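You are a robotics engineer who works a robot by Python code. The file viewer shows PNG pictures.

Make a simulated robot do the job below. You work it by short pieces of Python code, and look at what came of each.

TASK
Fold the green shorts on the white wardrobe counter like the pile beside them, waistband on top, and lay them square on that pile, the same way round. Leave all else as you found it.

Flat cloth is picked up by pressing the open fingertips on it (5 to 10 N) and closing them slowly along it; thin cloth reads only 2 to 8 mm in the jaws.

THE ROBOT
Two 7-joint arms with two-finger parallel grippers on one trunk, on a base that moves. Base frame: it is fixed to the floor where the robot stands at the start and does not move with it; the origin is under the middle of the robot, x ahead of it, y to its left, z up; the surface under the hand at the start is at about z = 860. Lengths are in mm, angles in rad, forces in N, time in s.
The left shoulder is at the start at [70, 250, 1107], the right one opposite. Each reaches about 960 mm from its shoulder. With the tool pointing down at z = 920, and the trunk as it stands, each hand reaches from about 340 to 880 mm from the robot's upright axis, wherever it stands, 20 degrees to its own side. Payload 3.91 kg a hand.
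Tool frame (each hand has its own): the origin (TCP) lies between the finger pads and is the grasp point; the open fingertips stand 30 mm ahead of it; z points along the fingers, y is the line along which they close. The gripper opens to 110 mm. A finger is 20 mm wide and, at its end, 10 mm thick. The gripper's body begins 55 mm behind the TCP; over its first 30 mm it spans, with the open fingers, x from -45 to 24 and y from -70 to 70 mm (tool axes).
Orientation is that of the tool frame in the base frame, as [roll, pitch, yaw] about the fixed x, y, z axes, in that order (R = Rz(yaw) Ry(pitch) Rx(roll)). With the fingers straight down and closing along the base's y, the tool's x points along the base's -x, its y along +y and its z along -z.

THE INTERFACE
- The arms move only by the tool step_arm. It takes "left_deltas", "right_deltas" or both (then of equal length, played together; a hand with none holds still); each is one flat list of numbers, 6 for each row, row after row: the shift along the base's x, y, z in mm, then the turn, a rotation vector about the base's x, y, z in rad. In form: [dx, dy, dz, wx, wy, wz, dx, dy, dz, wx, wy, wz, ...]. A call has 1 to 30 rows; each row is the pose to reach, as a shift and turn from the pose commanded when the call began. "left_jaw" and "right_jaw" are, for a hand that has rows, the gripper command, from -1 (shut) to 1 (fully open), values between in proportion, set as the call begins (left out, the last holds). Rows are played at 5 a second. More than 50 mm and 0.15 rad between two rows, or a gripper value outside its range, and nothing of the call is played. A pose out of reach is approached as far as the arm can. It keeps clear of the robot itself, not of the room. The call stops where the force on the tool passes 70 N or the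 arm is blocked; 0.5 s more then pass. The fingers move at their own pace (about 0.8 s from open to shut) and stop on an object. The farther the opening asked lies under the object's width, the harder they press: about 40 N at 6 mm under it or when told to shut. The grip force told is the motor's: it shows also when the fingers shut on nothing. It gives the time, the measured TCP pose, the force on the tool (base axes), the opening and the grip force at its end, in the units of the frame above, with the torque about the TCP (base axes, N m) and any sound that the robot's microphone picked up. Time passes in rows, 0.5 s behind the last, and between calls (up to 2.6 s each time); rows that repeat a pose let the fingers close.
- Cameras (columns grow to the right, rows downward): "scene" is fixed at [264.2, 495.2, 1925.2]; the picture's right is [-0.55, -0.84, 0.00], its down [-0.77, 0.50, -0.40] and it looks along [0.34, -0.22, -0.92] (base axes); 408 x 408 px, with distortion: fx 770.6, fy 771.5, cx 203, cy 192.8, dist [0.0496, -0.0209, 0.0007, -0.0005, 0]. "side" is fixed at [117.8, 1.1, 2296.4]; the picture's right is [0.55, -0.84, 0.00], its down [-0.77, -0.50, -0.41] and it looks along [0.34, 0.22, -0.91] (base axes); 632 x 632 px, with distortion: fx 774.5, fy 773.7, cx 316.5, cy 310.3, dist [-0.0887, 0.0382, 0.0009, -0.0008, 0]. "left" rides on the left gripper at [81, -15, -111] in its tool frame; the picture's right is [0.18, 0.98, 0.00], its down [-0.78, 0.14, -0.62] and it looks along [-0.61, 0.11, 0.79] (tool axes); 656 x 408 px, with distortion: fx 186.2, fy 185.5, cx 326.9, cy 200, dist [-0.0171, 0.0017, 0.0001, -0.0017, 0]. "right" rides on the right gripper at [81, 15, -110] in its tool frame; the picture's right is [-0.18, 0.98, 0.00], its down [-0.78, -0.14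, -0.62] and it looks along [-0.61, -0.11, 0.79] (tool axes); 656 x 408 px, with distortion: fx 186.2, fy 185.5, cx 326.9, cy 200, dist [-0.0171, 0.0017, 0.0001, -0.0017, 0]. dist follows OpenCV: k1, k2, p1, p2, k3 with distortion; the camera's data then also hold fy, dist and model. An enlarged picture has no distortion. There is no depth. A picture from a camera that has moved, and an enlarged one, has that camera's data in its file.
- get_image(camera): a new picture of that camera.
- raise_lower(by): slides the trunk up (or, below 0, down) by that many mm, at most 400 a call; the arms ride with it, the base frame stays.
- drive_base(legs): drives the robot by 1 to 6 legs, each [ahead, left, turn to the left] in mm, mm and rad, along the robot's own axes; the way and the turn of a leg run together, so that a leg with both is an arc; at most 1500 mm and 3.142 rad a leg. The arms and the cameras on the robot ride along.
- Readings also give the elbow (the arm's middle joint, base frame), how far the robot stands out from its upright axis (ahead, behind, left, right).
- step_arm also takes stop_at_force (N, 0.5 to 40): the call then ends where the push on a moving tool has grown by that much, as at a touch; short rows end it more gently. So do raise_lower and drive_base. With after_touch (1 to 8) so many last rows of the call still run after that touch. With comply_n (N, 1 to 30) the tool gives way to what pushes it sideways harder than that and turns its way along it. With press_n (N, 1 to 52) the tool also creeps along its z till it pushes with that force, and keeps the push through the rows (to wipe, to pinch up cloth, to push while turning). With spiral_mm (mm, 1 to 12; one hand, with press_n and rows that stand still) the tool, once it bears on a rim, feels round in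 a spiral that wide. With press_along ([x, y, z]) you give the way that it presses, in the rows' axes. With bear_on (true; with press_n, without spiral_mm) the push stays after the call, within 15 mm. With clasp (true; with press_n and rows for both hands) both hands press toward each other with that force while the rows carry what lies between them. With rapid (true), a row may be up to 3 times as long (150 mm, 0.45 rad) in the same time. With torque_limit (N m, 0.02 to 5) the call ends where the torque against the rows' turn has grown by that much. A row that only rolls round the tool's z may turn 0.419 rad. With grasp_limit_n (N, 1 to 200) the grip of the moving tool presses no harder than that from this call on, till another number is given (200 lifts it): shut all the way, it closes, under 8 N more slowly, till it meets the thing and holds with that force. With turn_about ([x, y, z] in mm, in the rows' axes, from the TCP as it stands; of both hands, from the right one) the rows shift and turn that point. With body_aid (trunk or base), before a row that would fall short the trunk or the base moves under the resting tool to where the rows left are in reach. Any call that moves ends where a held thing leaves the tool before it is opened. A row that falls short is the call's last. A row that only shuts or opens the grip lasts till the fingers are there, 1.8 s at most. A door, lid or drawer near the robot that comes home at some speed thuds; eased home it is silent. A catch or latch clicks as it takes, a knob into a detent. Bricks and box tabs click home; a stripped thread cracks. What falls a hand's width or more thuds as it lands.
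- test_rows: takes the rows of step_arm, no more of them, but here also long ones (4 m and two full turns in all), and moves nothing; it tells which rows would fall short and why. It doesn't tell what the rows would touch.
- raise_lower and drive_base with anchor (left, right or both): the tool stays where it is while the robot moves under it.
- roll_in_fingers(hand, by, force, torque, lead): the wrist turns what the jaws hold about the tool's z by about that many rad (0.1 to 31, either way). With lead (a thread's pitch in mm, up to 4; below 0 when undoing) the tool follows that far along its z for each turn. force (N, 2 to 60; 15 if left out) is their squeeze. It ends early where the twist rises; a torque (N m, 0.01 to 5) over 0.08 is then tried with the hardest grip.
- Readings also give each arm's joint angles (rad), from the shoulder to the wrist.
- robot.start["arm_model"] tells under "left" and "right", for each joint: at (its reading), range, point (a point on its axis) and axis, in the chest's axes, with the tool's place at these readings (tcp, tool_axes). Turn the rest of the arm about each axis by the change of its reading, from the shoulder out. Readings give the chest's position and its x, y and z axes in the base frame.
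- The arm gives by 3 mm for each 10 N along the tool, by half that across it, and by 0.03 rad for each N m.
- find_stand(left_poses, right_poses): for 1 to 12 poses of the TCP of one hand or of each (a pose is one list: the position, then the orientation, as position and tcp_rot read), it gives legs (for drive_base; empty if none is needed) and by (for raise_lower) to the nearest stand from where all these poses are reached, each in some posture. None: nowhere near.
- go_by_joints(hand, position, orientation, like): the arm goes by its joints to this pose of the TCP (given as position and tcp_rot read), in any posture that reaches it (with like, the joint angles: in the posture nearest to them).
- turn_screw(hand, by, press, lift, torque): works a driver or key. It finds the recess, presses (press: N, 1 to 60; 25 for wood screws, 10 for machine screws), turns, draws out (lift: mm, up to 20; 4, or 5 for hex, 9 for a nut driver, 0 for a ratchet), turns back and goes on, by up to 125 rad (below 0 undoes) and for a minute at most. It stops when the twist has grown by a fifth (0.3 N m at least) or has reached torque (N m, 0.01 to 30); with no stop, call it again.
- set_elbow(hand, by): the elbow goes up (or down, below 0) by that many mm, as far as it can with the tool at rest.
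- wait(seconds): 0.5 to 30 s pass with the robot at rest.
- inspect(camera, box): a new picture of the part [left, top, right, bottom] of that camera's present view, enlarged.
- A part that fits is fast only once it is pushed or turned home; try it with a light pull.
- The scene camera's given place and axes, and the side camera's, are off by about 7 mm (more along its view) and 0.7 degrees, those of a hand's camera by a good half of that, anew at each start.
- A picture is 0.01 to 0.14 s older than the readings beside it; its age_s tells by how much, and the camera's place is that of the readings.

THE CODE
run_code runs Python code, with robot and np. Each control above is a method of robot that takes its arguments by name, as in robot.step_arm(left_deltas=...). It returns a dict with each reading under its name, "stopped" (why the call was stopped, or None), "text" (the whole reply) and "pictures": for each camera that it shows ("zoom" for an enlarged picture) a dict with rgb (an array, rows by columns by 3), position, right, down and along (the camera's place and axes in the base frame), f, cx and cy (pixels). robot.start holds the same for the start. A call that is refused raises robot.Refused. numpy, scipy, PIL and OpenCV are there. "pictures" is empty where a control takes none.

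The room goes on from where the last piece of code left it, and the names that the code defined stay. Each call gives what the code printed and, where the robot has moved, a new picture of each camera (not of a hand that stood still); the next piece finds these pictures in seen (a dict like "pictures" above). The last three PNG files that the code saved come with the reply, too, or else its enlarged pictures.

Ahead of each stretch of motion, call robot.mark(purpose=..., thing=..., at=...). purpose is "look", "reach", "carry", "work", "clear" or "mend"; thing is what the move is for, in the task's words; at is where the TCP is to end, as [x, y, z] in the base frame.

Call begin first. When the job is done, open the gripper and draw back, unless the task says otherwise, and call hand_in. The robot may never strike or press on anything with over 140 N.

Request:
begin()

```text
The code runs in /workdir/runs/start0.
t: 0.0
left_position: [419.5, 433.2, 990.5]
left_tcp_rot: [-3.141, -0.004, 3.138]
left_wrist_force: [0.0, 0.0, 0.0]
left_wrist_torque: [0.0, 0.0, 0.0]
left_width: 110.0
left_grasp_force: 0.0
left_joint angles: [2.046, 1.485, -1.84, 2.164, 1.717, -1.717, 0.682]
left_elbow: [120.0, 647.3, 1126.8]
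right_position: [568.9, 94.0, 997.6]
right_tcp_rot: [-3.142, -0.004, -3.14]
right_wrist_force: [0.0, 0.0, 0.0]
right_wrist_torque: [0.0, 0.0, 0.0]
right_width: 110.0
right_grasp_force: 0.1
right_joint angles: [1.67, 0.084, -1.485, 1.433, 1.658, -1.676, 1.356]
right_elbow: [468.1, -263.1, 1149.1]
trunk travel left (down, up): [-542.0, 398.0]
robot x, y, heading: [-2.4, -1.3, -0.004]
stands out: [620.0, 290.0, 720.0, 330.0]
chest position: [3.7, 2.2, 1106.8]
chest axes: [[1.0, 0.0, -0.0034], [0.0, 1.0, -0.002], [0.0034, 0.002, 1.0]]
at 0 s; pictures: scene, right, left, side
```

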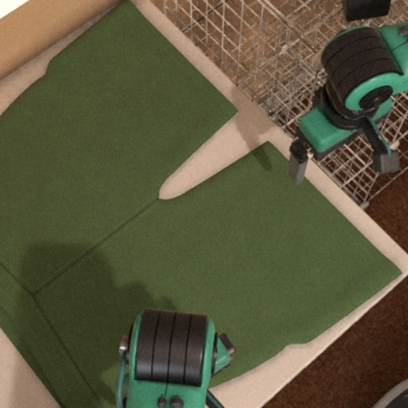

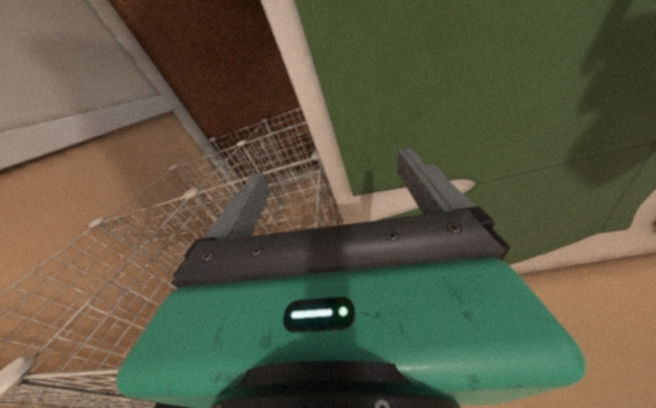

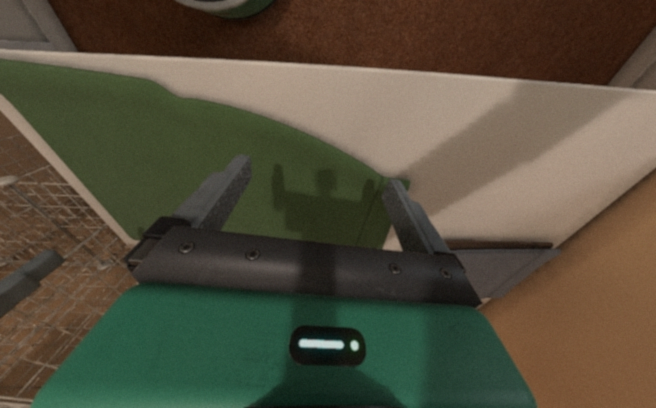

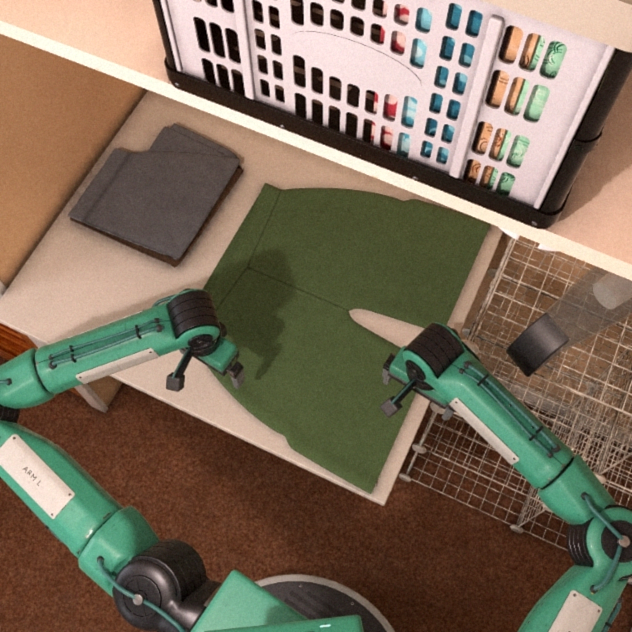

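```python
import numpy as np, cv2
from PIL import Image
print(robot.start.keys())
for k,v in robot.start['pictures'].items():
    print(k,{a:(b if a!='rgb' else b.shape) for a,b in v.items()})
r=robot.inspect(camera='side',box=[55,100,265,290])
print(r['text'])
print({a:(b if a!='rgb' else b.shape) for a,b in r['pictures']['zoom'].items()})
print(robot.start['arm_model'])
```

```text
dict_keys(['stopped', 'text', 't', 'left_position', 'left_tcp_rot', 'left_wrist_force', 'left_wrist_torque', 'left_width', 'left_grasp_force', 'left_joint angles', 'left_elbow', 'right_position', 'right_tcp_rot', 'right_wrist_force', 'right_wrist_torque', 'right_width', 'right_grasp_force', 'right_joint angles', 'right_elbow', 'trunk travel left (down, up)', 'robot x, y, heading', 'stands out', 'chest position', 'chest axes', 'pictures', 'arm_model'])
scene {'position': array([ 264.2,  495.2, 1925.2]), 'right': array([-0.5454, -0.8382,  0.    ]), 'down': array([-0.7683,  0.4999, -0.3997]), 'along': array([ 0.335 , -0.218 , -0.9166]), 'f': 770.6, 'cx': 203.0, 'cy': 192.8, 'fy': 771.5, 'dist': array([ 0.0496, -0.0209,  0.0007, -0.0005,  0.    ]), 'model': 'radial', 'age_s': 0.09, 'rgb': (408, 408, 3)}
right {'position': array([ 487.3,  106.7, 1107.1]), 'right': array([ 1.758e-01,  9.845e-01, -3.000e-04]), 'down': array([ 0.7776, -0.1386,  0.6134]), 'along': array([ 0.6037, -0.108 , -0.7899]), 'f': 186.2, 'cx': 326.9, 'cy': 200.0, 'fy': 185.5, 'dist': array([-0.0171,  0.0017,  0.0001, -0.0017,  0.    ]), 'model': 'radial', 'age_s': 0.052, 'rgb': (408, 656, 3)}
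left {'position': array([ 339.7,  419.7, 1101.8]), 'right': array([-1.760e-01,  9.844e-01,  4.000e-04]), 'down': array([0.7775, 0.1388, 0.6134]), 'along': array([ 0.6038,  0.1083, -0.7898]), 'f': 186.2, 'cx': 326.9, 'cy': 200.0, 'fy': 185.5, 'dist': array([-0.0171,  0.0017,  0.0001, -0.0017,  0.    ]), 'model': 'radial', 'age_s': 0.04, 'rgb': (408, 656, 3)}
side {'position': array([1.1780e+02, 1.1000e+00, 2.2964e+03]), 'right': array([ 0.5464, -0.8375,  0.    ]), 'down': array([-0.7653, -0.4993, -0.4064]), 'along': array([ 0.3403,  0.222 , -0.9137]), 'f': 774.5, 'cx': 316.5, 'cy': 310.3, 'fy': 773.7, 'dist': array([-0.0887,  0.0382,  0.0009, -0.0008,  0.    ]), 'model': 'radial', 'age_s': 0.042, 'rgb': (632, 632, 3)}
2.95 times; it has an f, cx and cy of its own
{'position': array([1.1780e+02, 1.1000e+00, 2.2964e+03]), 'right': array([ 0.5464, -0.8375,  0.    ]), 'down': array([-0.7653, -0.4993, -0.4064]), 'along': array([ 0.3403,  0.222 , -0.9137]), 'f': 2287.0, 'cx': 783.9, 'cy': 661.9, 'age_s': 0.042, 'rgb': (632, 632, 3)}
{'left': {'at': [2.04483, 1.4844, -1.84045, 2.16368, 1.71671, -1.71688, 0.6819], 'range': [[-1.15192, 2.96706], [-0.40143, 2.56563], [-2.56563, 2.56563], [0.03491, 2.51327], [-2.86234, 2.86234], [-2.00713, 2.00713], [-3.00197, 3.00197]], 'point': [[66.2, 172.2, 0.9], [66.2, 247.8, 1.1], [75.4, 367.4, 6.0], [116.3, 644.6, 21.8], [219.2, 586.1, 42.1], [411.9, 428.6, 79.0], [412.1, 428.8, 24.0]], 'axis': [[0.0, -1.0, -0.002], [-0.4596, -0.0018, 0.8881], [-0.0766, -0.9962, -0.0416], [0.2073, 0.0249, -0.978], [-0.766, 0.626, -0.1465], [-0.6322, -0.7748, -0.005], [-0.0039, -0.0033, 1.0]], 'slides': [False, False, False, False, False, False, False], 'tcp': [412.7, 429.2, -111.0], 'tool_axes': [[-1.0, 0.0026, -0.0039], [0.0026, 1.0, 0.0033], [0.0039, 0.0033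, -1.0]]}, 'right': {'at': [1.67115, 0.08343, -1.4851, 1.43239, 1.65719, -1.67569, 1.35577], 'range': [[-1.15192, 2.96706], [-0.40143, 2.56563], [-2.56563, 2.56563], [0.03491, 2.51327], [-2.86234, 2.86234], [-2.00713, 2.00713], [-3.00197, 3.00197]], 'point': [[66.2, -176.6, 0.2], [66.2, -252.2, 0.1], [185.1, -262.2, 12.4], [464.1, -265.7, 43.2], [508.4, -155.1, 57.9], [561.2, 89.4, 85.3], [561.4, 89.6, 30.3]], 'axis': [[0.0, -1.0, -0.002], [0.1036, 0.002, -0.9946], [0.9912, -0.0835, 0.1031], [-0.1103, -0.0872, 0.9901], [0.2097, 0.9717, 0.1089], [0.9774, -0.2113, 0.0031], [0.0039, 0.0035, -1.0]], 'slides': [False, False, False, False, False, False, False], 'tcp': [561.9, 90.1, -104.7], 'tool_axes': [[-1.0, -0.0021, -0.0039], [-0.0021, 1.0, 0.0035], [0.0039, 0.0035, -1.0]]}}
at 0 s; pictures: 002_zoom.png
```

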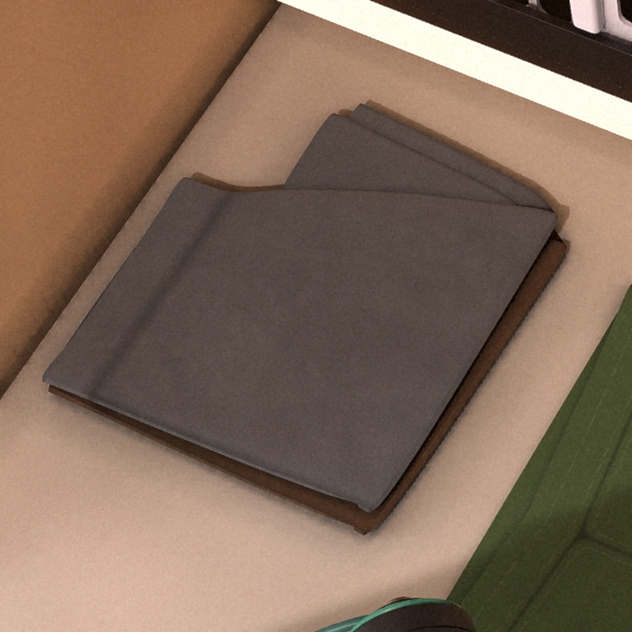

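```python
def proj(cam,P):
    P=np.asarray(P,float); d=P-cam['position']
    x=d@cam['right']; y=d@cam['down']; z=d@cam['along']
    x=x/z;y=y/z
    if 'dist' in cam and cam['dist'] is not None:
        k1,k2,p1,p2,k3=cam['dist']; r2=x*x+y*y
        s=1+k1*r2+k2*r2**2+k3*r2**3
        x,y=x*s+2*p1*x*y+p2*(r2+2*x*x), y*s+p1*(r2+2*y*y)+2*p2*x*y
    u=cam['f']*x+cam['cx']; v=cam.get('fy',cam['f'])*y+cam['cy']
    u=np.where(z>1,u,-1e4)
    return np.stack([u,v],-1)
def ray(cam,uv):
    K=np.array([[cam['f'],0,cam['cx']],[0,cam.get('fy',cam['f']),cam['cy']],[0,0,1.]])
    d=np.array(cam.get('dist',np.zeros(5)),float)
    p=cv2.undistortPoints(np.array([[uv]],float),K,d)[0,0]
    return p[0]*cam['right']+p[1]*cam['down']+cam['along']
def unproj(cam,uv,z):
    r=ray(cam,uv); return cam['position']+r*(z-cam['position'][2])/r[2]
def ortho(cam,z=862,xr=(250,1050),yr=(0,1000),s=1.0,grid=True,gain=1.0,step=50):
    # picture: up = +x, left = +y
    xs=xr[1]-np.arange(int((xr[1]-xr[0])*s))/s; ys=yr[1]-np.arange(int((yr[1]-yr[0])*s))/s
    X,Y=np.meshgrid(xs,ys,indexing='ij')
    uv=proj(cam,np.stack([X,Y,np.full_like(X,z)],-1)).astype(np.float32)
    im=cv2.remap(cam['rgb'],uv[...,0],uv[...,1],cv2.INTER_CUBIC)
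    im=np.clip(im.astype(float)*gain,0,255).astype(np.uint8)
    if grid:
        ov=im.copy()
        for x in range(int(np.ceil(xr[0]/step))*step,int(xr[1])+1,step):
            v=int(round((xr[1]-x)*s)); cv2.line(ov,(0,v),(im.shape[1],v),(255,255,0),1)
        for y in range(int(np.ceil(yr[0]/step))*step,int(yr[1])+1,step):
            u=int(round((yr[1]-y)*s)); cv2.line(ov,(u,0),(u,im.shape[0]),(255,255,0),1)
        im=cv2.addWeighted(ov,0.25,im,0.75,0)
        for x in range(int(np.ceil(xr[0]/step))*step,int(xr[1])+1,step):
            v=int(round((xr[1]-x)*s)); cv2.putText(im,str(x),(2,v-2),0,0.4,(255,255,255),1)
        for y in range(int(np.ceil(yr[0]/step))*step,int(yr[1])+1,step):
            u=int(round((yr[1]-y)*s)); cv2.putText(im,str(y),(u+2,12),0,0.4,(255,255,255),1)
    return im
S0=robot.start['pictures']
Image.fromarray(ortho(S0['side'],gain=1.3,yr=(0,1050))).save('o_side.png')
Image.fromarray(ortho(S0['scene'],gain=1.3,yr=(0,1050))).save('o_scene.png')
Image.fromarray(ortho(S0['left'],gain=1.5,yr=(0,1050))).save('o_left.png')
```

```text
at 0 s; pictures: o_side.png, o_scene.png, o_left.png
```

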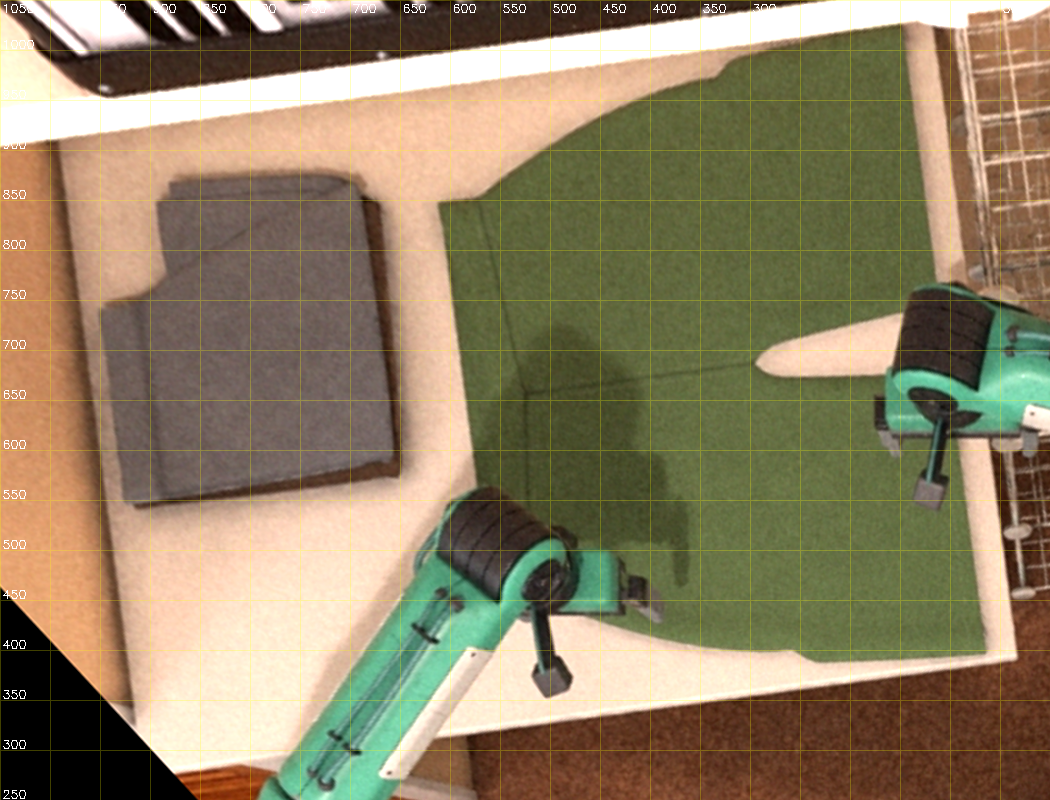

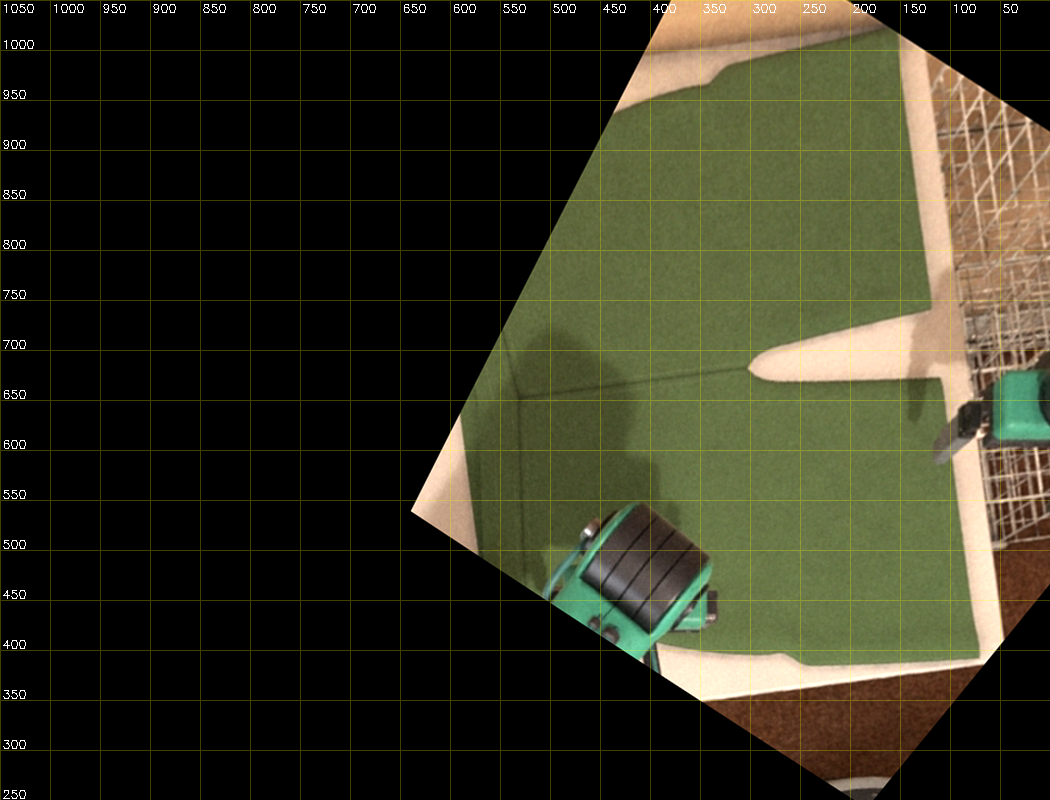

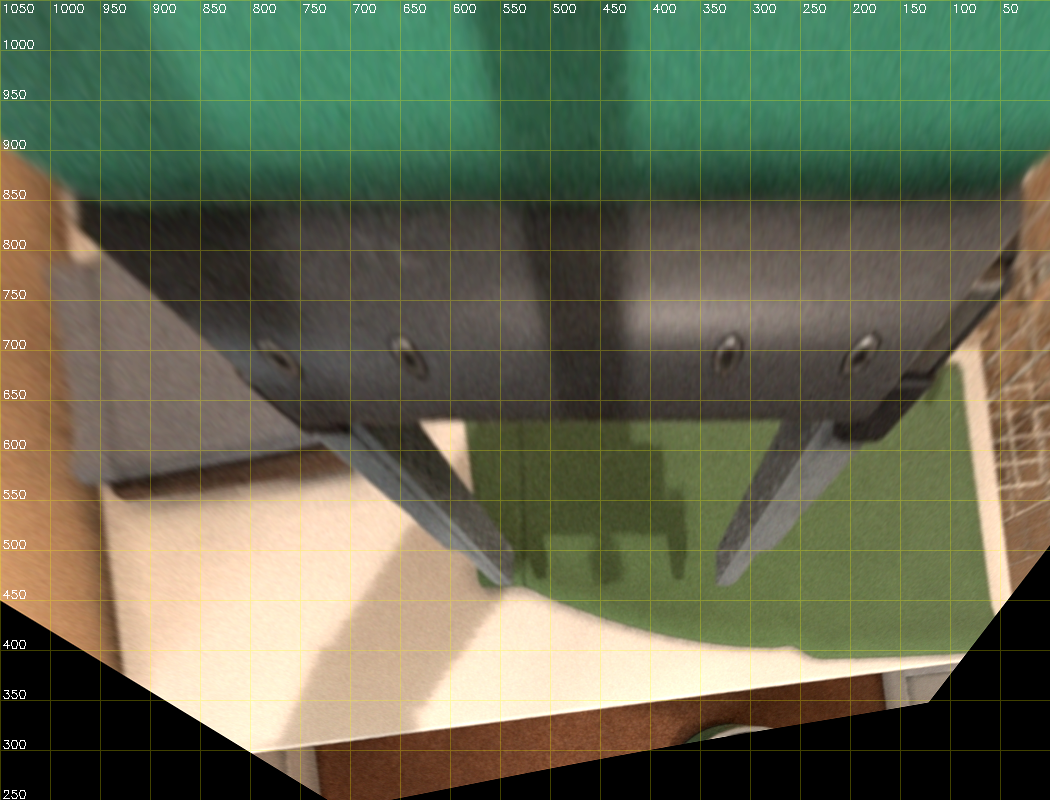

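```python
r1=robot.inspect(camera='side',box=[420,200,632,412])
r2=robot.inspect(camera='scene',box=[0,0,408,408])
r3=robot.inspect(camera='side',box=[0,200,260,460])
```

```text
at 0 s; pictures: 003_zoom.png, 004_zoom.png, 005_zoom.png
```

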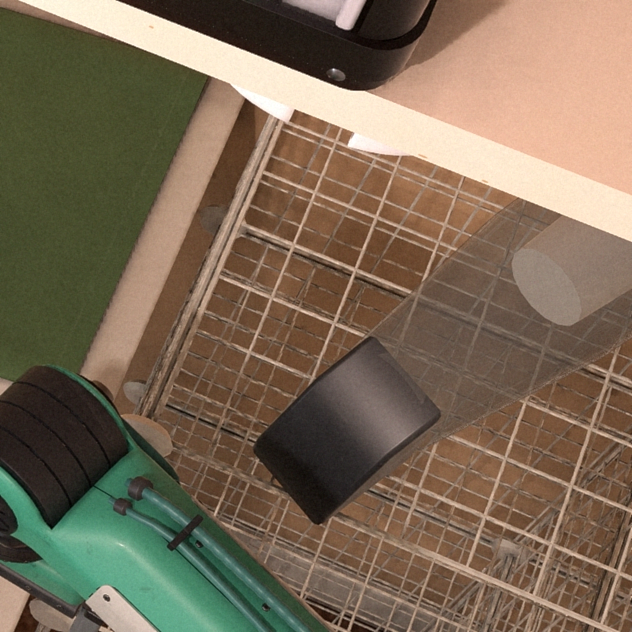

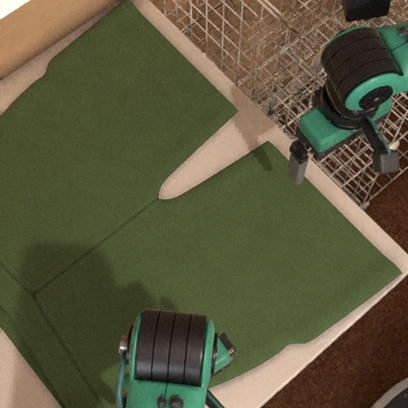

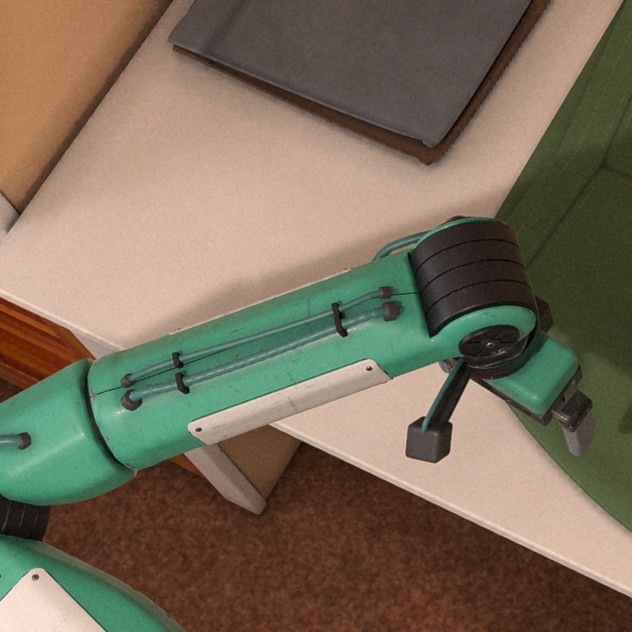

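```python
def tri(obs):
    A=np.zeros((3,3));b=np.zeros(3)
    for cam,uv in obs:
        r=ray(cam,uv); r/=np.linalg.norm(r); M=np.eye(3)-np.outer(r,r); A+=M; b+=M@cam['position']
    P=np.linalg.solve(A,b)
    return P,[np.round(proj(c,P)-uv,1) for c,uv in obs]
sd,sc,cl,cr=S0['side'],S0['scene'],S0['left'],S0['right']
print('black',tri([(sd,(528,360)),(sc,(367,15))]))
print('hem near corner',tri([(sd,(374,492)),(sc,(401,272))]))
print('crotch',tri([(sd,(349,312)),(sc,(159,197)),(cr,(475,184))]))
print('far hem corner',tri([(sd,(490,226)),(sc,(128,1))]))
# shelf edge
for z in (1200,1300,1400,1500,1600,1700):
    print(z,[np.round(unproj(sd,p,z)) for p in [(0,48),(300,150),(632,276)]],[np.round(unproj(sc,p,z)) for p in [(0,20),(38,0)]])
def up(im,box,k):
    return Image.fromarray(im).crop(box).resize(((box[2]-box[0])*k,(box[3]-box[1])*k),Image.BICUBIC)
up(cl['rgb'],(0,0,656,408),2).save('l.png'); up(cr['rgb'],(0,0,656,408),2).save('r.png'); up(sd['rgb'],(0,0,632,632),2).save('s.png')
```

```text
black (array([ 697.03968339,  -53.1469382 , 1042.4927584 ]), [array([-2.4,  4.3]), array([-2.9, -5.3])])
hem near corner (array([401.580044  ,  61.97549451, 841.17718857]), [array([-1.8,  2.2]), array([-1.5, -3.3])])
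crotch (array([680.12647642, 298.88623947, 868.99083922]), [array([-3.8, -1.2]), array([ 2.3, -1.2]), array([-3.7,  1.3])])
far hem corner (array([1035.05396805,  148.48961892,  837.69039823]), [array([-0.2,  0.6]), array([-0.4, -0.6])])
1200 [array([ 654., 1059., 1200.]), array([ 763.,  456., 1200.]), array([ 854., -124., 1200.])] [array([ 833.,  399., 1200.]), array([ 834.,  350., 1200.])]
1300 [array([ 605.,  962., 1300.]), array([ 704.,  414., 1300.]), array([ 787., -112., 1300.])] [array([ 755.,  412., 1300.]), array([ 756.,  370., 1300.])]
1400 [array([ 556.,  866., 1400.]), array([ 645.,  373., 1400.]), array([ 719., -101., 1400.])] [array([ 676.,  425., 1400.]), array([ 677.,  390., 1400.])]
1500 [array([ 507.,  769., 1500.]), array([ 586.,  331., 1500.]), array([ 652.,  -90., 1500.])] [array([ 598.,  439., 1500.]), array([ 598.,  410., 1500.])]
1600 [array([ 458.,  673., 1600.]), array([ 528.,  290., 1600.]), array([ 585.,  -78., 1600.])] [array([ 519.,  452., 1600.]), array([ 520.,  430., 1600.])]
1700 [array([ 409.,  577., 1700.]), array([ 469.,  248., 1700.]), array([ 518.,  -67., 1700.])] [array([ 441.,  465., 1700.]), array([ 441.,  450., 1700.])]
at 0 s; pictures: l.png, r.png, s.png
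```

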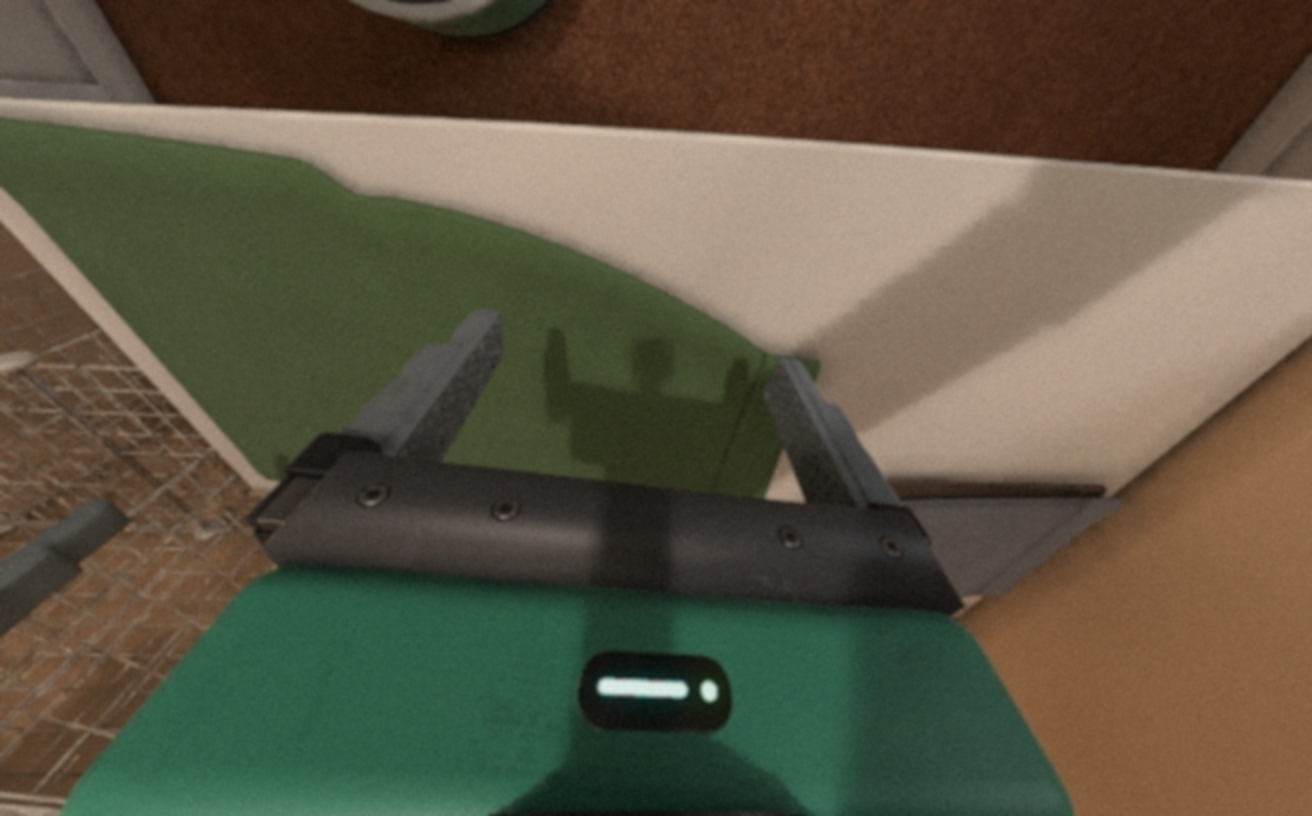

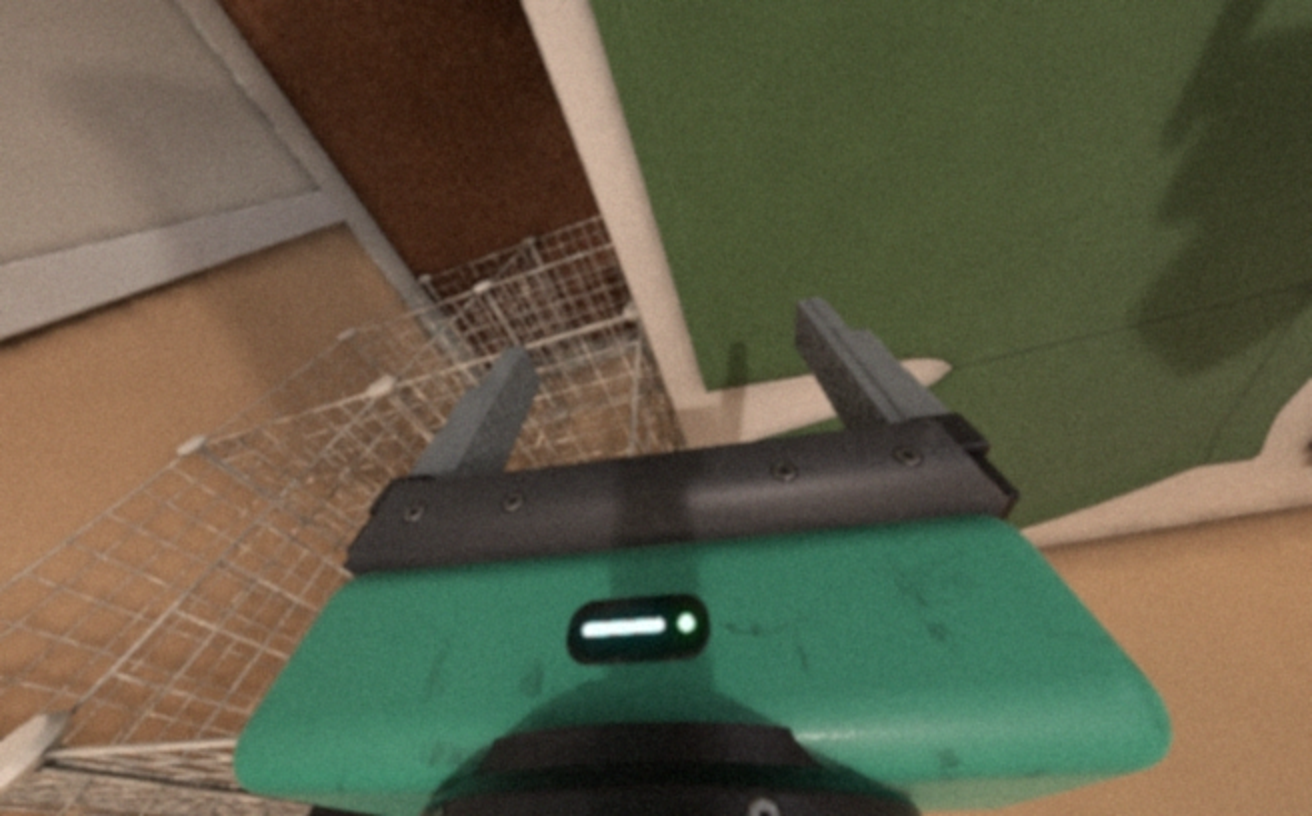

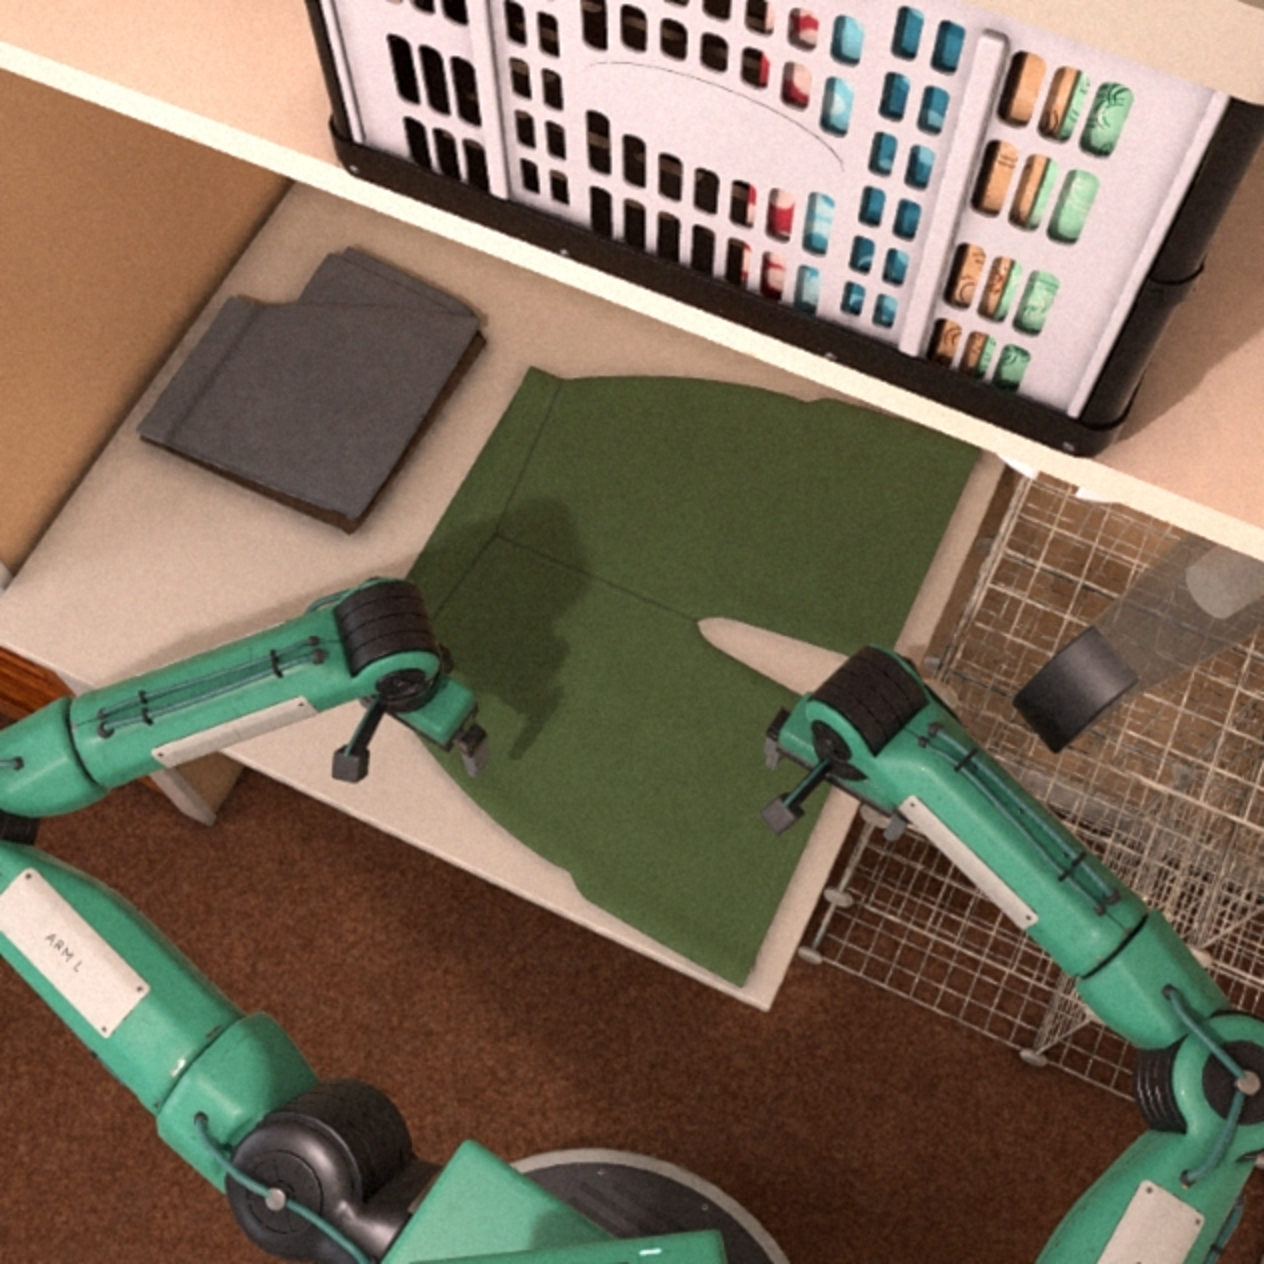

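```python
from scipy.spatial.transform import Rotation as Rot
from scipy.optimize import least_squares
from scipy.spatial import cKDTree
from scipy import ndimage as ndi
def greenness(rgb):
    a=cv2.GaussianBlur(rgb.astype(np.float32),(0,0),0.7); R,G,B=a[...,0],a[...,1],a[...,2]
    return R,G,B
def gmask(rgb):
    R,G,B=greenness(rgb)
    m=(G>R*1.03)&(R>B*1.08)&(G>B*1.3)&(G>25)
    m=ndi.binary_opening(m,iterations=1); m=ndi.binary_closing(m,iterations=1)
    lab,n=ndi.label(m); sz=ndi.sum(m,lab,range(1,n+1))
    return np.isin(lab,1+np.where(sz>600)[0])
def edgepts(rgb):
    # subpixel points of the green outline where it borders on the bright counter
    m=gmask(rgb); R,G,B=greenness(rgb)
    cs,_=cv2.findContours(m.astype(np.uint8),cv2.RETR_EXTERNAL,cv2.CHAIN_APPROX_NONE)
    ms=cv2.GaussianBlur(m.astype(np.float32),(0,0),2); gy,gx=np.gradient(ms)
    out=[]
    for c in cs:
        for (u,v) in c[:,0]:
            if u<6 or v<6 or u>m.shape[1]-7 or v>m.shape[0]-7: continue
            n=-np.array([gx[v,u],gy[v,u]]); 
            if np.linalg.norm(n)<1e-4: continue
            n/=np.linalg.norm(n); t=np.linspace(-4,5,37)
            pr=ndi.map_coordinates(R,[v+t*n[1],u+t*n[0]],order=1); pg=ndi.map_coordinates(G,[v+t*n[1],u+t*n[0]],order=1)
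            if pr[-1]<pr[0]+45 or pr[-1]<pg[-1]*1.05: continue
            h=(pr[0]+pr[-1])/2; i=np.argmax(pr>h)
            if i==0: continue
            tt=t[i-1]+(h-pr[i-1])/(pr[i]-pr[i-1])*(t[1]-t[0])
            out.append([u+tt*n[0],v+tt*n[1]])
    return np.array(out)
def rays(cam,uv):
    K=np.array([[cam['f'],0,cam['cx']],[0,cam.get('fy',cam['f']),cam['cy']],[0,0,1.]])
    d=np.array(cam.get('dist',np.zeros(5)),float)
    p=cv2.undistortPoints(np.asarray(uv,float)[:,None,:],K,d)[:,0]
    return p[:,:1]*cam['right']+p[:,1:]*cam['down']+cam['along']
def toplane(cam,uv,z):
    r=rays(cam,uv); return cam['position']+r*((z-cam['position'][2])/r[:,2:])
E={k:edgepts(S0[k]['rgb']) for k in S0}
import matplotlib; matplotlib.use('Agg'); import matplotlib.pyplot as plt
plt.figure(figsize=(10,11))
for k in E:
    P=toplane(S0[k],E[k],862); plt.plot(P[:,1],P[:,0],'.',ms=2,label=k)
plt.gca().set_aspect('equal'); plt.xlim(700,0); plt.ylim(350,1100); plt.legend(); plt.grid(); plt.savefig('c.png',dpi=90,bbox_inches='tight')
```

```text
Traceback (most recent call last):
  File "code5", line 42, in <module>
    import matplotlib; matplotlib.use('Agg'); import matplotlib.pyplot as plt
    ^^^^^^^^^^^^^^^^^
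ModuleNotFoundError: No module named 'matplotlib'
at 0 s; pictures: none, as the robot has not moved
```

```python
def corr(cam,p):
    c=dict(cam); R=Rot.from_rotvec(p[3:]).as_matrix()
    c['position']=cam['position']+p[:3]
    for k in('right','down','along'): c[k]=R@cam[k]
    return c
ZC=862
def nrm(P):
    t=cKDTree(P); N=[]
    for p in P:
        q=P[t.query_ball_point(p,12)]; 
        if len(q)<3: N.append([0,0]); continue
        u,s,vt=np.linalg.svd(q-q.mean(0)); N.append(vt[1])
    return np.array(N)
names=['side','scene','left','right']; sig={'side':(6,0.010),'scene':(6,0.010),'left':(3,0.006),'right':(3,0.006)}
x=np.zeros(24)
for it in range(6):
    P={k:toplane(corr(S0[k],x[6*i:6*i+6]),E[k],ZC)[:,:2] for i,k in enumerate(names)}
    pairs=[]
    for a,b in [('scene','side'),('left','side'),('right','side'),('left','scene'),('right','scene')]:
        t=cKDTree(P[b]); d,j=t.query(P[a]); N=nrm(P[b])
        tang=np.abs(np.cross(P[a]-P[b][j],N[j]))
        ok=(d<(20 if it<2 else 8))&(tang<3)
        pairs.append((a,b,np.where(ok)[0],j[ok],N[j[ok]]))
    def res(x):
        P={k:toplane(corr(S0[k],x[6*i:6*i+6]),E[k],ZC)[:,:2] for i,k in enumerate(names)}
        r=[((P[a][i]-P[b][j])*N).sum(1)/(4 if a=='scene' else 8) for a,b,i,j,N in pairs]
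        for i,k in enumerate(names): r+= [x[6*i:6*i+3]/sig[k][0],x[6*i+3:6*i+6]/sig[k][1]]
        return np.concatenate(r)
    x=least_squares(res,x,x_scale=np.tile([1,1,1,.001,.001,.001],4)).x
print(np.round(x.reshape(4,6),4))
CP={k:x[6*i:6*i+6] for i,k in enumerate(names)}
def plot(Ps,fn,xr=(350,1100),yr=(0,700),s=1.3):
    im=np.full((int((xr[1]-xr[0])*s),int((yr[1]-yr[0])*s),3),255,np.uint8)
    for P,c in zip(Ps,[(255,0,0),(0,160,0),(0,0,255),(200,0,200),(0,0,0)]):
        for p in P: cv2.circle(im,(int((yr[1]-p[1])*s),int((xr[1]-p[0])*s)),1,c,-1)
    Image.fromarray(im).save(fn)
plot([toplane(corr(S0[k],CP[k]),E[k],ZC) for k in names],'c.png')
Image.fromarray(ortho(corr(S0['side'],CP['side']),gain=1.3,yr=(0,1050))).save('o_side.png')
```

```text
[[ 1.2392e+00  1.8910e-01 -2.5182e+00  6.8000e-03  2.2000e-03 -2.2000e-03]
 [ 5.3400e-02  6.8300e-02  1.6050e+00  1.6000e-03 -1.8000e-03 -1.0000e-03]
 [-3.1021e+00  3.5444e+00 -5.2123e+00  9.6000e-03  2.7000e-03  2.0000e-03]
 [ 2.7790e+00 -3.6088e+00  3.8050e-01 -8.2000e-03  1.2000e-03 -2.6000e-03]]
at 0 s; pictures: c.png, o_side.png
```

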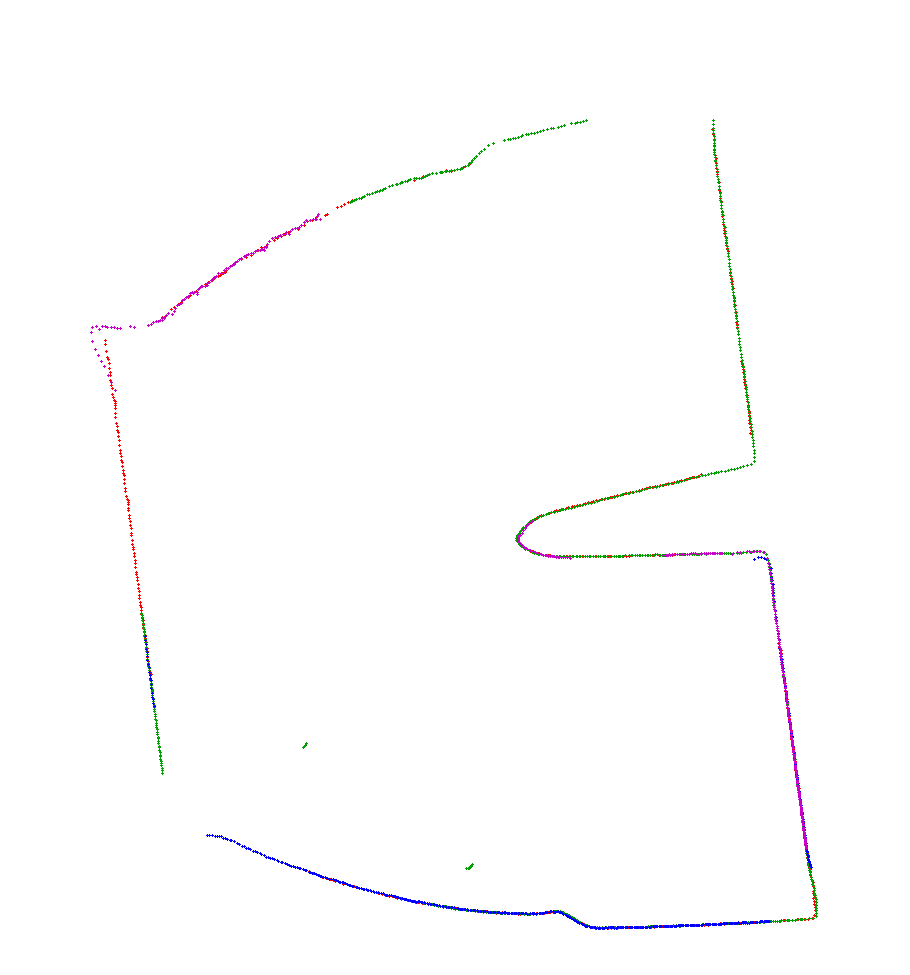

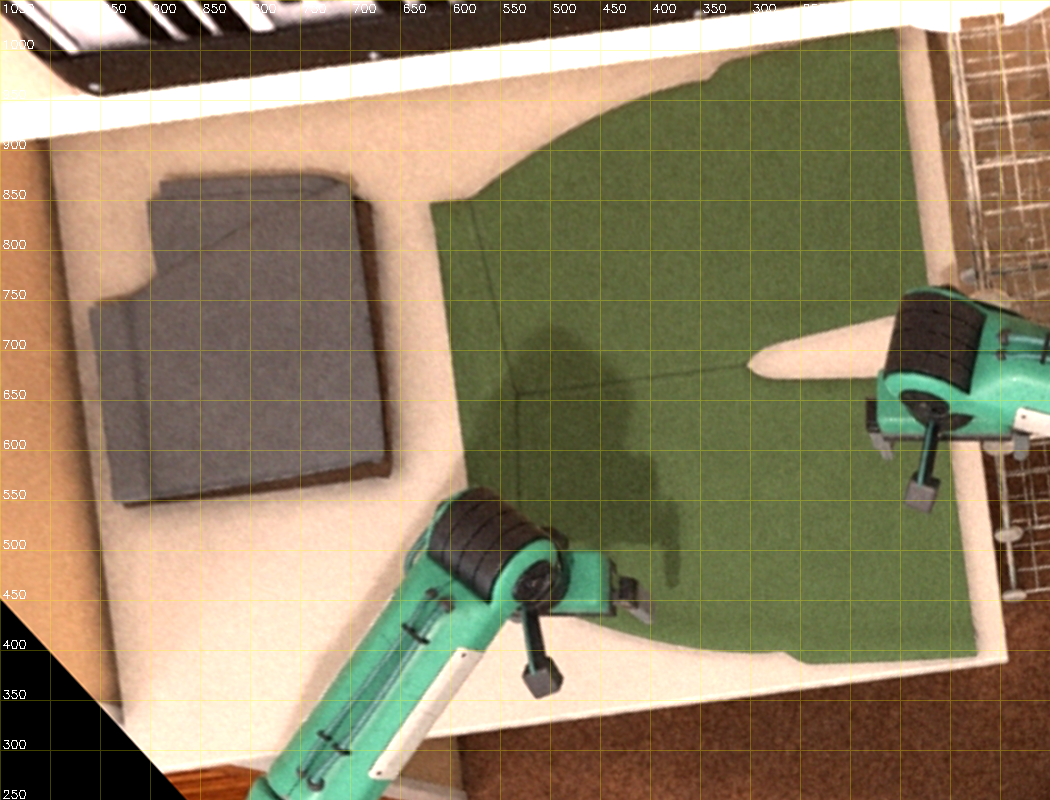

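```python
TH=np.radians(7.3); RC=Rot.from_rotvec([0,0,TH]).as_matrix()
def B(p): return np.asarray(p,float)@RC.T      # counter axes (u in, v left, z) -> base
def C(p): return np.asarray(p,float)@RC
def fix(cam,name):
    if name in('side','scene'): return corr(cam,CP[name])
    # hand camera: keep the correction in the camera's own axes
    A0=np.stack([S0[name][k] for k in('right','down','along')],1); A=np.stack([cam[k] for k in('right','down','along')],1)
    M=A@A0.T; return corr(cam,np.r_[M@CP[name][:3],M@CP[name][3:]])
def orthoC(cam,z=862,ur=(350,1060),vr=(-30,920),s=1.0,gain=1.3,step=50,grid=True):
    us=ur[1]-np.arange(int((ur[1]-ur[0])*s))/s; vs=vr[1]-np.arange(int((vr[1]-vr[0])*s))/s
    U,V=np.meshgrid(us,vs,indexing='ij')
    uv=proj(cam,B(np.stack([U,V,np.full_like(U,z)],-1))).astype(np.float32)
    im=cv2.remap(cam['rgb'],uv[...,0],uv[...,1],cv2.INTER_CUBIC)
    im=np.clip(im.astype(float)*gain,0,255).astype(np.uint8)
    if grid:
        ov=im.copy()
        gu=range(int(np.ceil(ur[0]/step))*step,int(ur[1])+1,step); gv=range(int(np.ceil(vr[0]/step))*step,int(vr[1])+1,step)
        for a in gu: k=int(round((ur[1]-a)*s)); cv2.line(ov,(0,k),(im.shape[1],k),(255,255,0),1)
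        for a in gv: k=int(round((vr[1]-a)*s)); cv2.line(ov,(k,0),(k,im.shape[0]),(255,255,0),1)
        im=cv2.addWeighted(ov,0.22,im,0.78,0)
        for a in gu: k=int(round((ur[1]-a)*s)); cv2.putText(im,str(a),(2,k-2),0,0.4,(0,255,255),1)
        for a in gv: k=int(round((vr[1]-a)*s)); cv2.putText(im,str(a),(k+2,im.shape[0]-4),0,0.4,(0,255,255),1)
    return im
def save(a,fn): Image.fromarray(a).save(fn)
zp=robot.inspect(camera='side',box=[60,105,255,285])['pictures']['zoom']; ZP0=fix(zp,'side')
save(orthoC(ZP0,z=884,ur=(620,1000),vr=(530,900),s=2.4,gain=1.7,step=20),'pile.png')
zs=robot.inspect(camera='side',box=[200,170,510,500])['pictures']['zoom']; ZS0=fix(zs,'side')
save(orthoC(ZS0,z=862,ur=(370,1060),vr=(-30,560),s=1.5,gain=1.5),'shorts.png')
zc=robot.inspect(camera='scene',box=[130,100,290,260])['pictures']['zoom']
save(np.clip(zc['rgb']*1.4,0,255).astype(np.uint8),'crotch.png')
```

```text
at 0 s; pictures: pile.png, shorts.png, crotch.png
```

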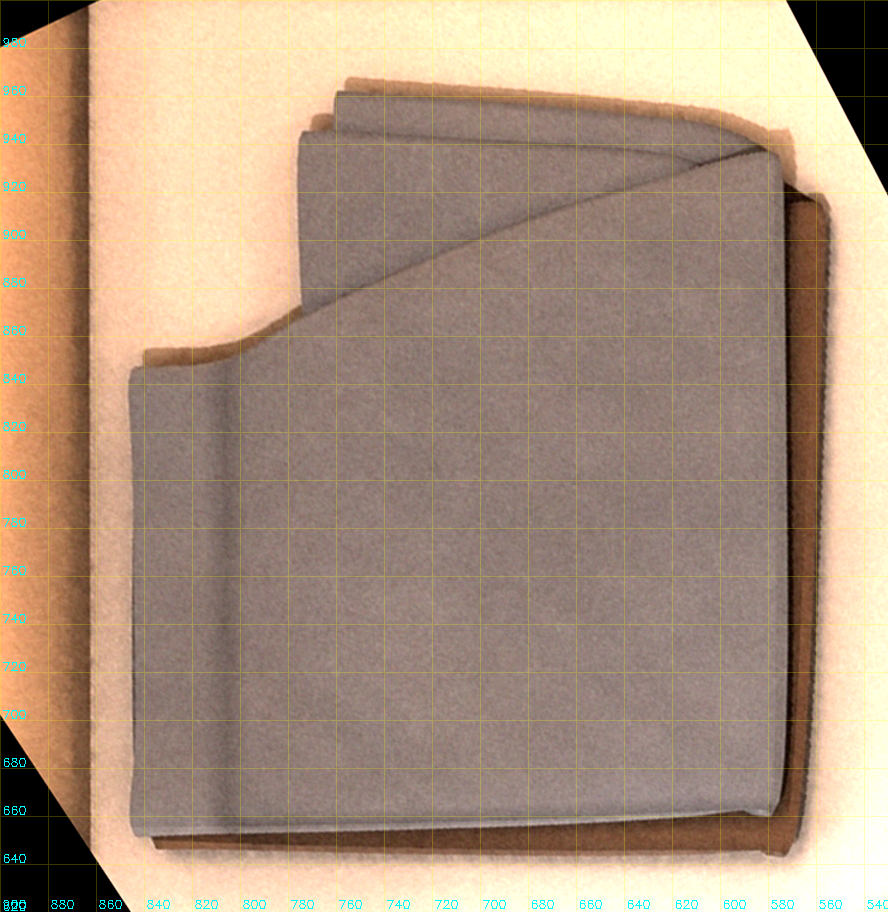

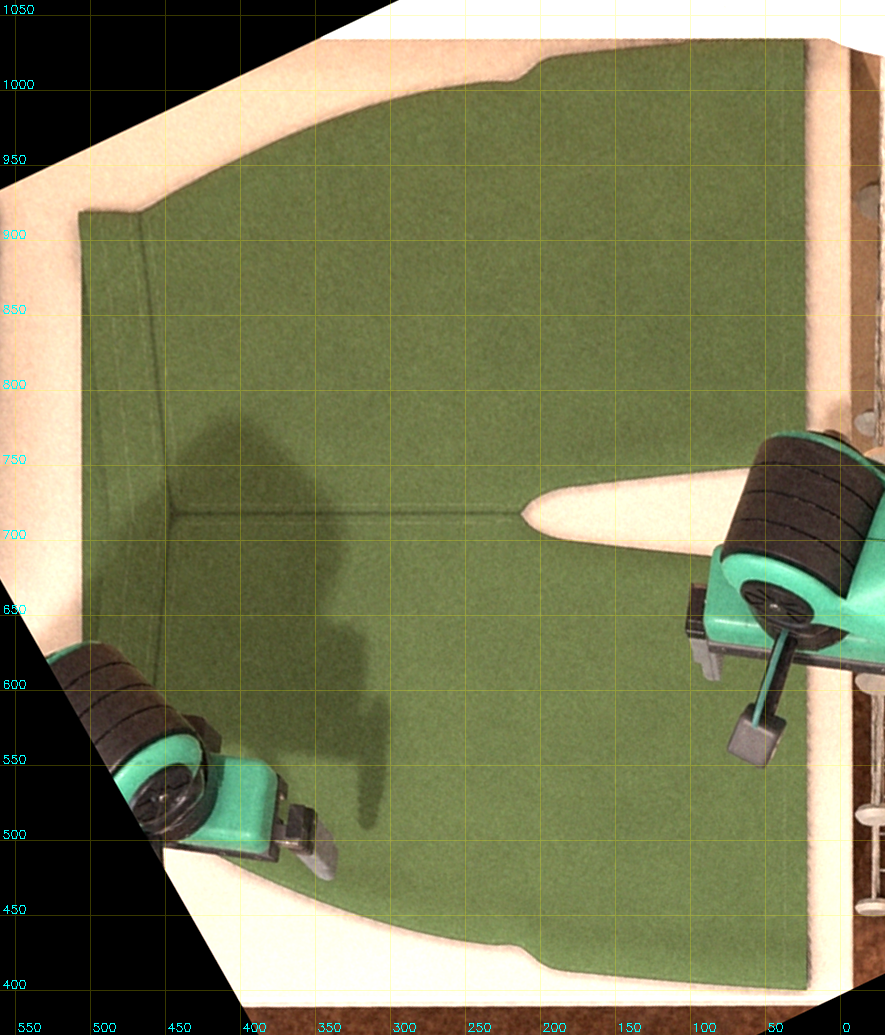

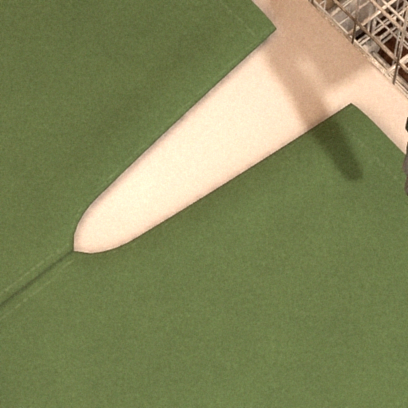

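```python
AM=robot.start['arm_model']
def fk(hand,q):
    m=AM[hand]; pts=np.array(m['point'],float); ax=np.array(m['axis'],float); ax/=np.linalg.norm(ax,axis=1)[:,None]
    R=np.eye(3); t=np.zeros(3); P=[];A=[]
    for i in range(7):
        P.append(R@pts[i]+t); A.append(R@ax[i])
        Ri=Rot.from_rotvec(ax[i]*(q[i]-m['at'][i])).as_matrix()
        t=R@(pts[i]-Ri@pts[i])+t; R=R@Ri
    return R@np.array(m['tcp'])+t, R@np.array(m['tool_axes']).T, np.array(P), np.array(A)
for h in('left','right'):
    p,R,P,A=fk(h,robot.start[h+'_joint angles']); print(p,np.round(R,2),np.round(P))
    print('upper',np.linalg.norm(P[3]-P[1]),'fore',np.linalg.norm(P[5]-P[3]))
sdc=fix(S0['side'],'side'); scc=fix(S0['scene'],'scene')
for n,uv,z in[('trim foot',(105,411),0),('trim2',(122,385),0),('rack foot',(405,477),0),('base front',(297,575),300),('base front',(297,575),200),('base r',(393,630),300),('base l',(257,582),300),('chest corner',(234,571),1200)]:
    print(n,np.round(C(unproj(sdc,uv,z))))
print('lamp',np.round(C(tri([(sdc,(528,360)),(scc,(367,15))])[0])))
print(robot.test_rows(left_deltas=[50,100,-80,0,0,1.5])['text'])
```

```text
[ 412.66764284  429.23081447 -110.51225636] [[-1.    0.    0.01]
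 [ 0.    1.    0.  ]
 [-0.01  0.   -1.  ]] [[ 66. 172.   1.]
 [ 66. 248.   1.]
 [ 75. 367.   6.]
 [116. 645.  22.]
 [219. 586.  42.]
 [412. 429.  79.]
 [412. 429.  24.]]
upper 400.48562811854356 fore 370.5498623972587
[ 561.60064503   89.86566065 -105.23146889] [[-1. -0.  0.]
 [-0.  1.  0.]
 [-0.  0. -1.]] [[  66. -177.    0.]
 [  66. -252.    0.]
 [ 185. -262.   12.]
 [ 464. -266.   43.]
 [ 508. -155.   57.]
 [ 561.   89.   85.]
 [ 561.   89.   30.]]
upper 400.45507828830944 fore 370.53586847097085
trim foot [446. 887.   0.]
trim2 [542. 883.   0.]
rack foot [659. -28.   0.]
base front [250. 118. 300.]
base front [256. 124. 200.]
base r [ 234. -148.  300.]
base l [192. 199. 300.]
chest corner [ 158.  138. 1200.]
lamp [ 679. -133. 1054.]
every row is in reach
at 0 s; pictures: scene, side
```

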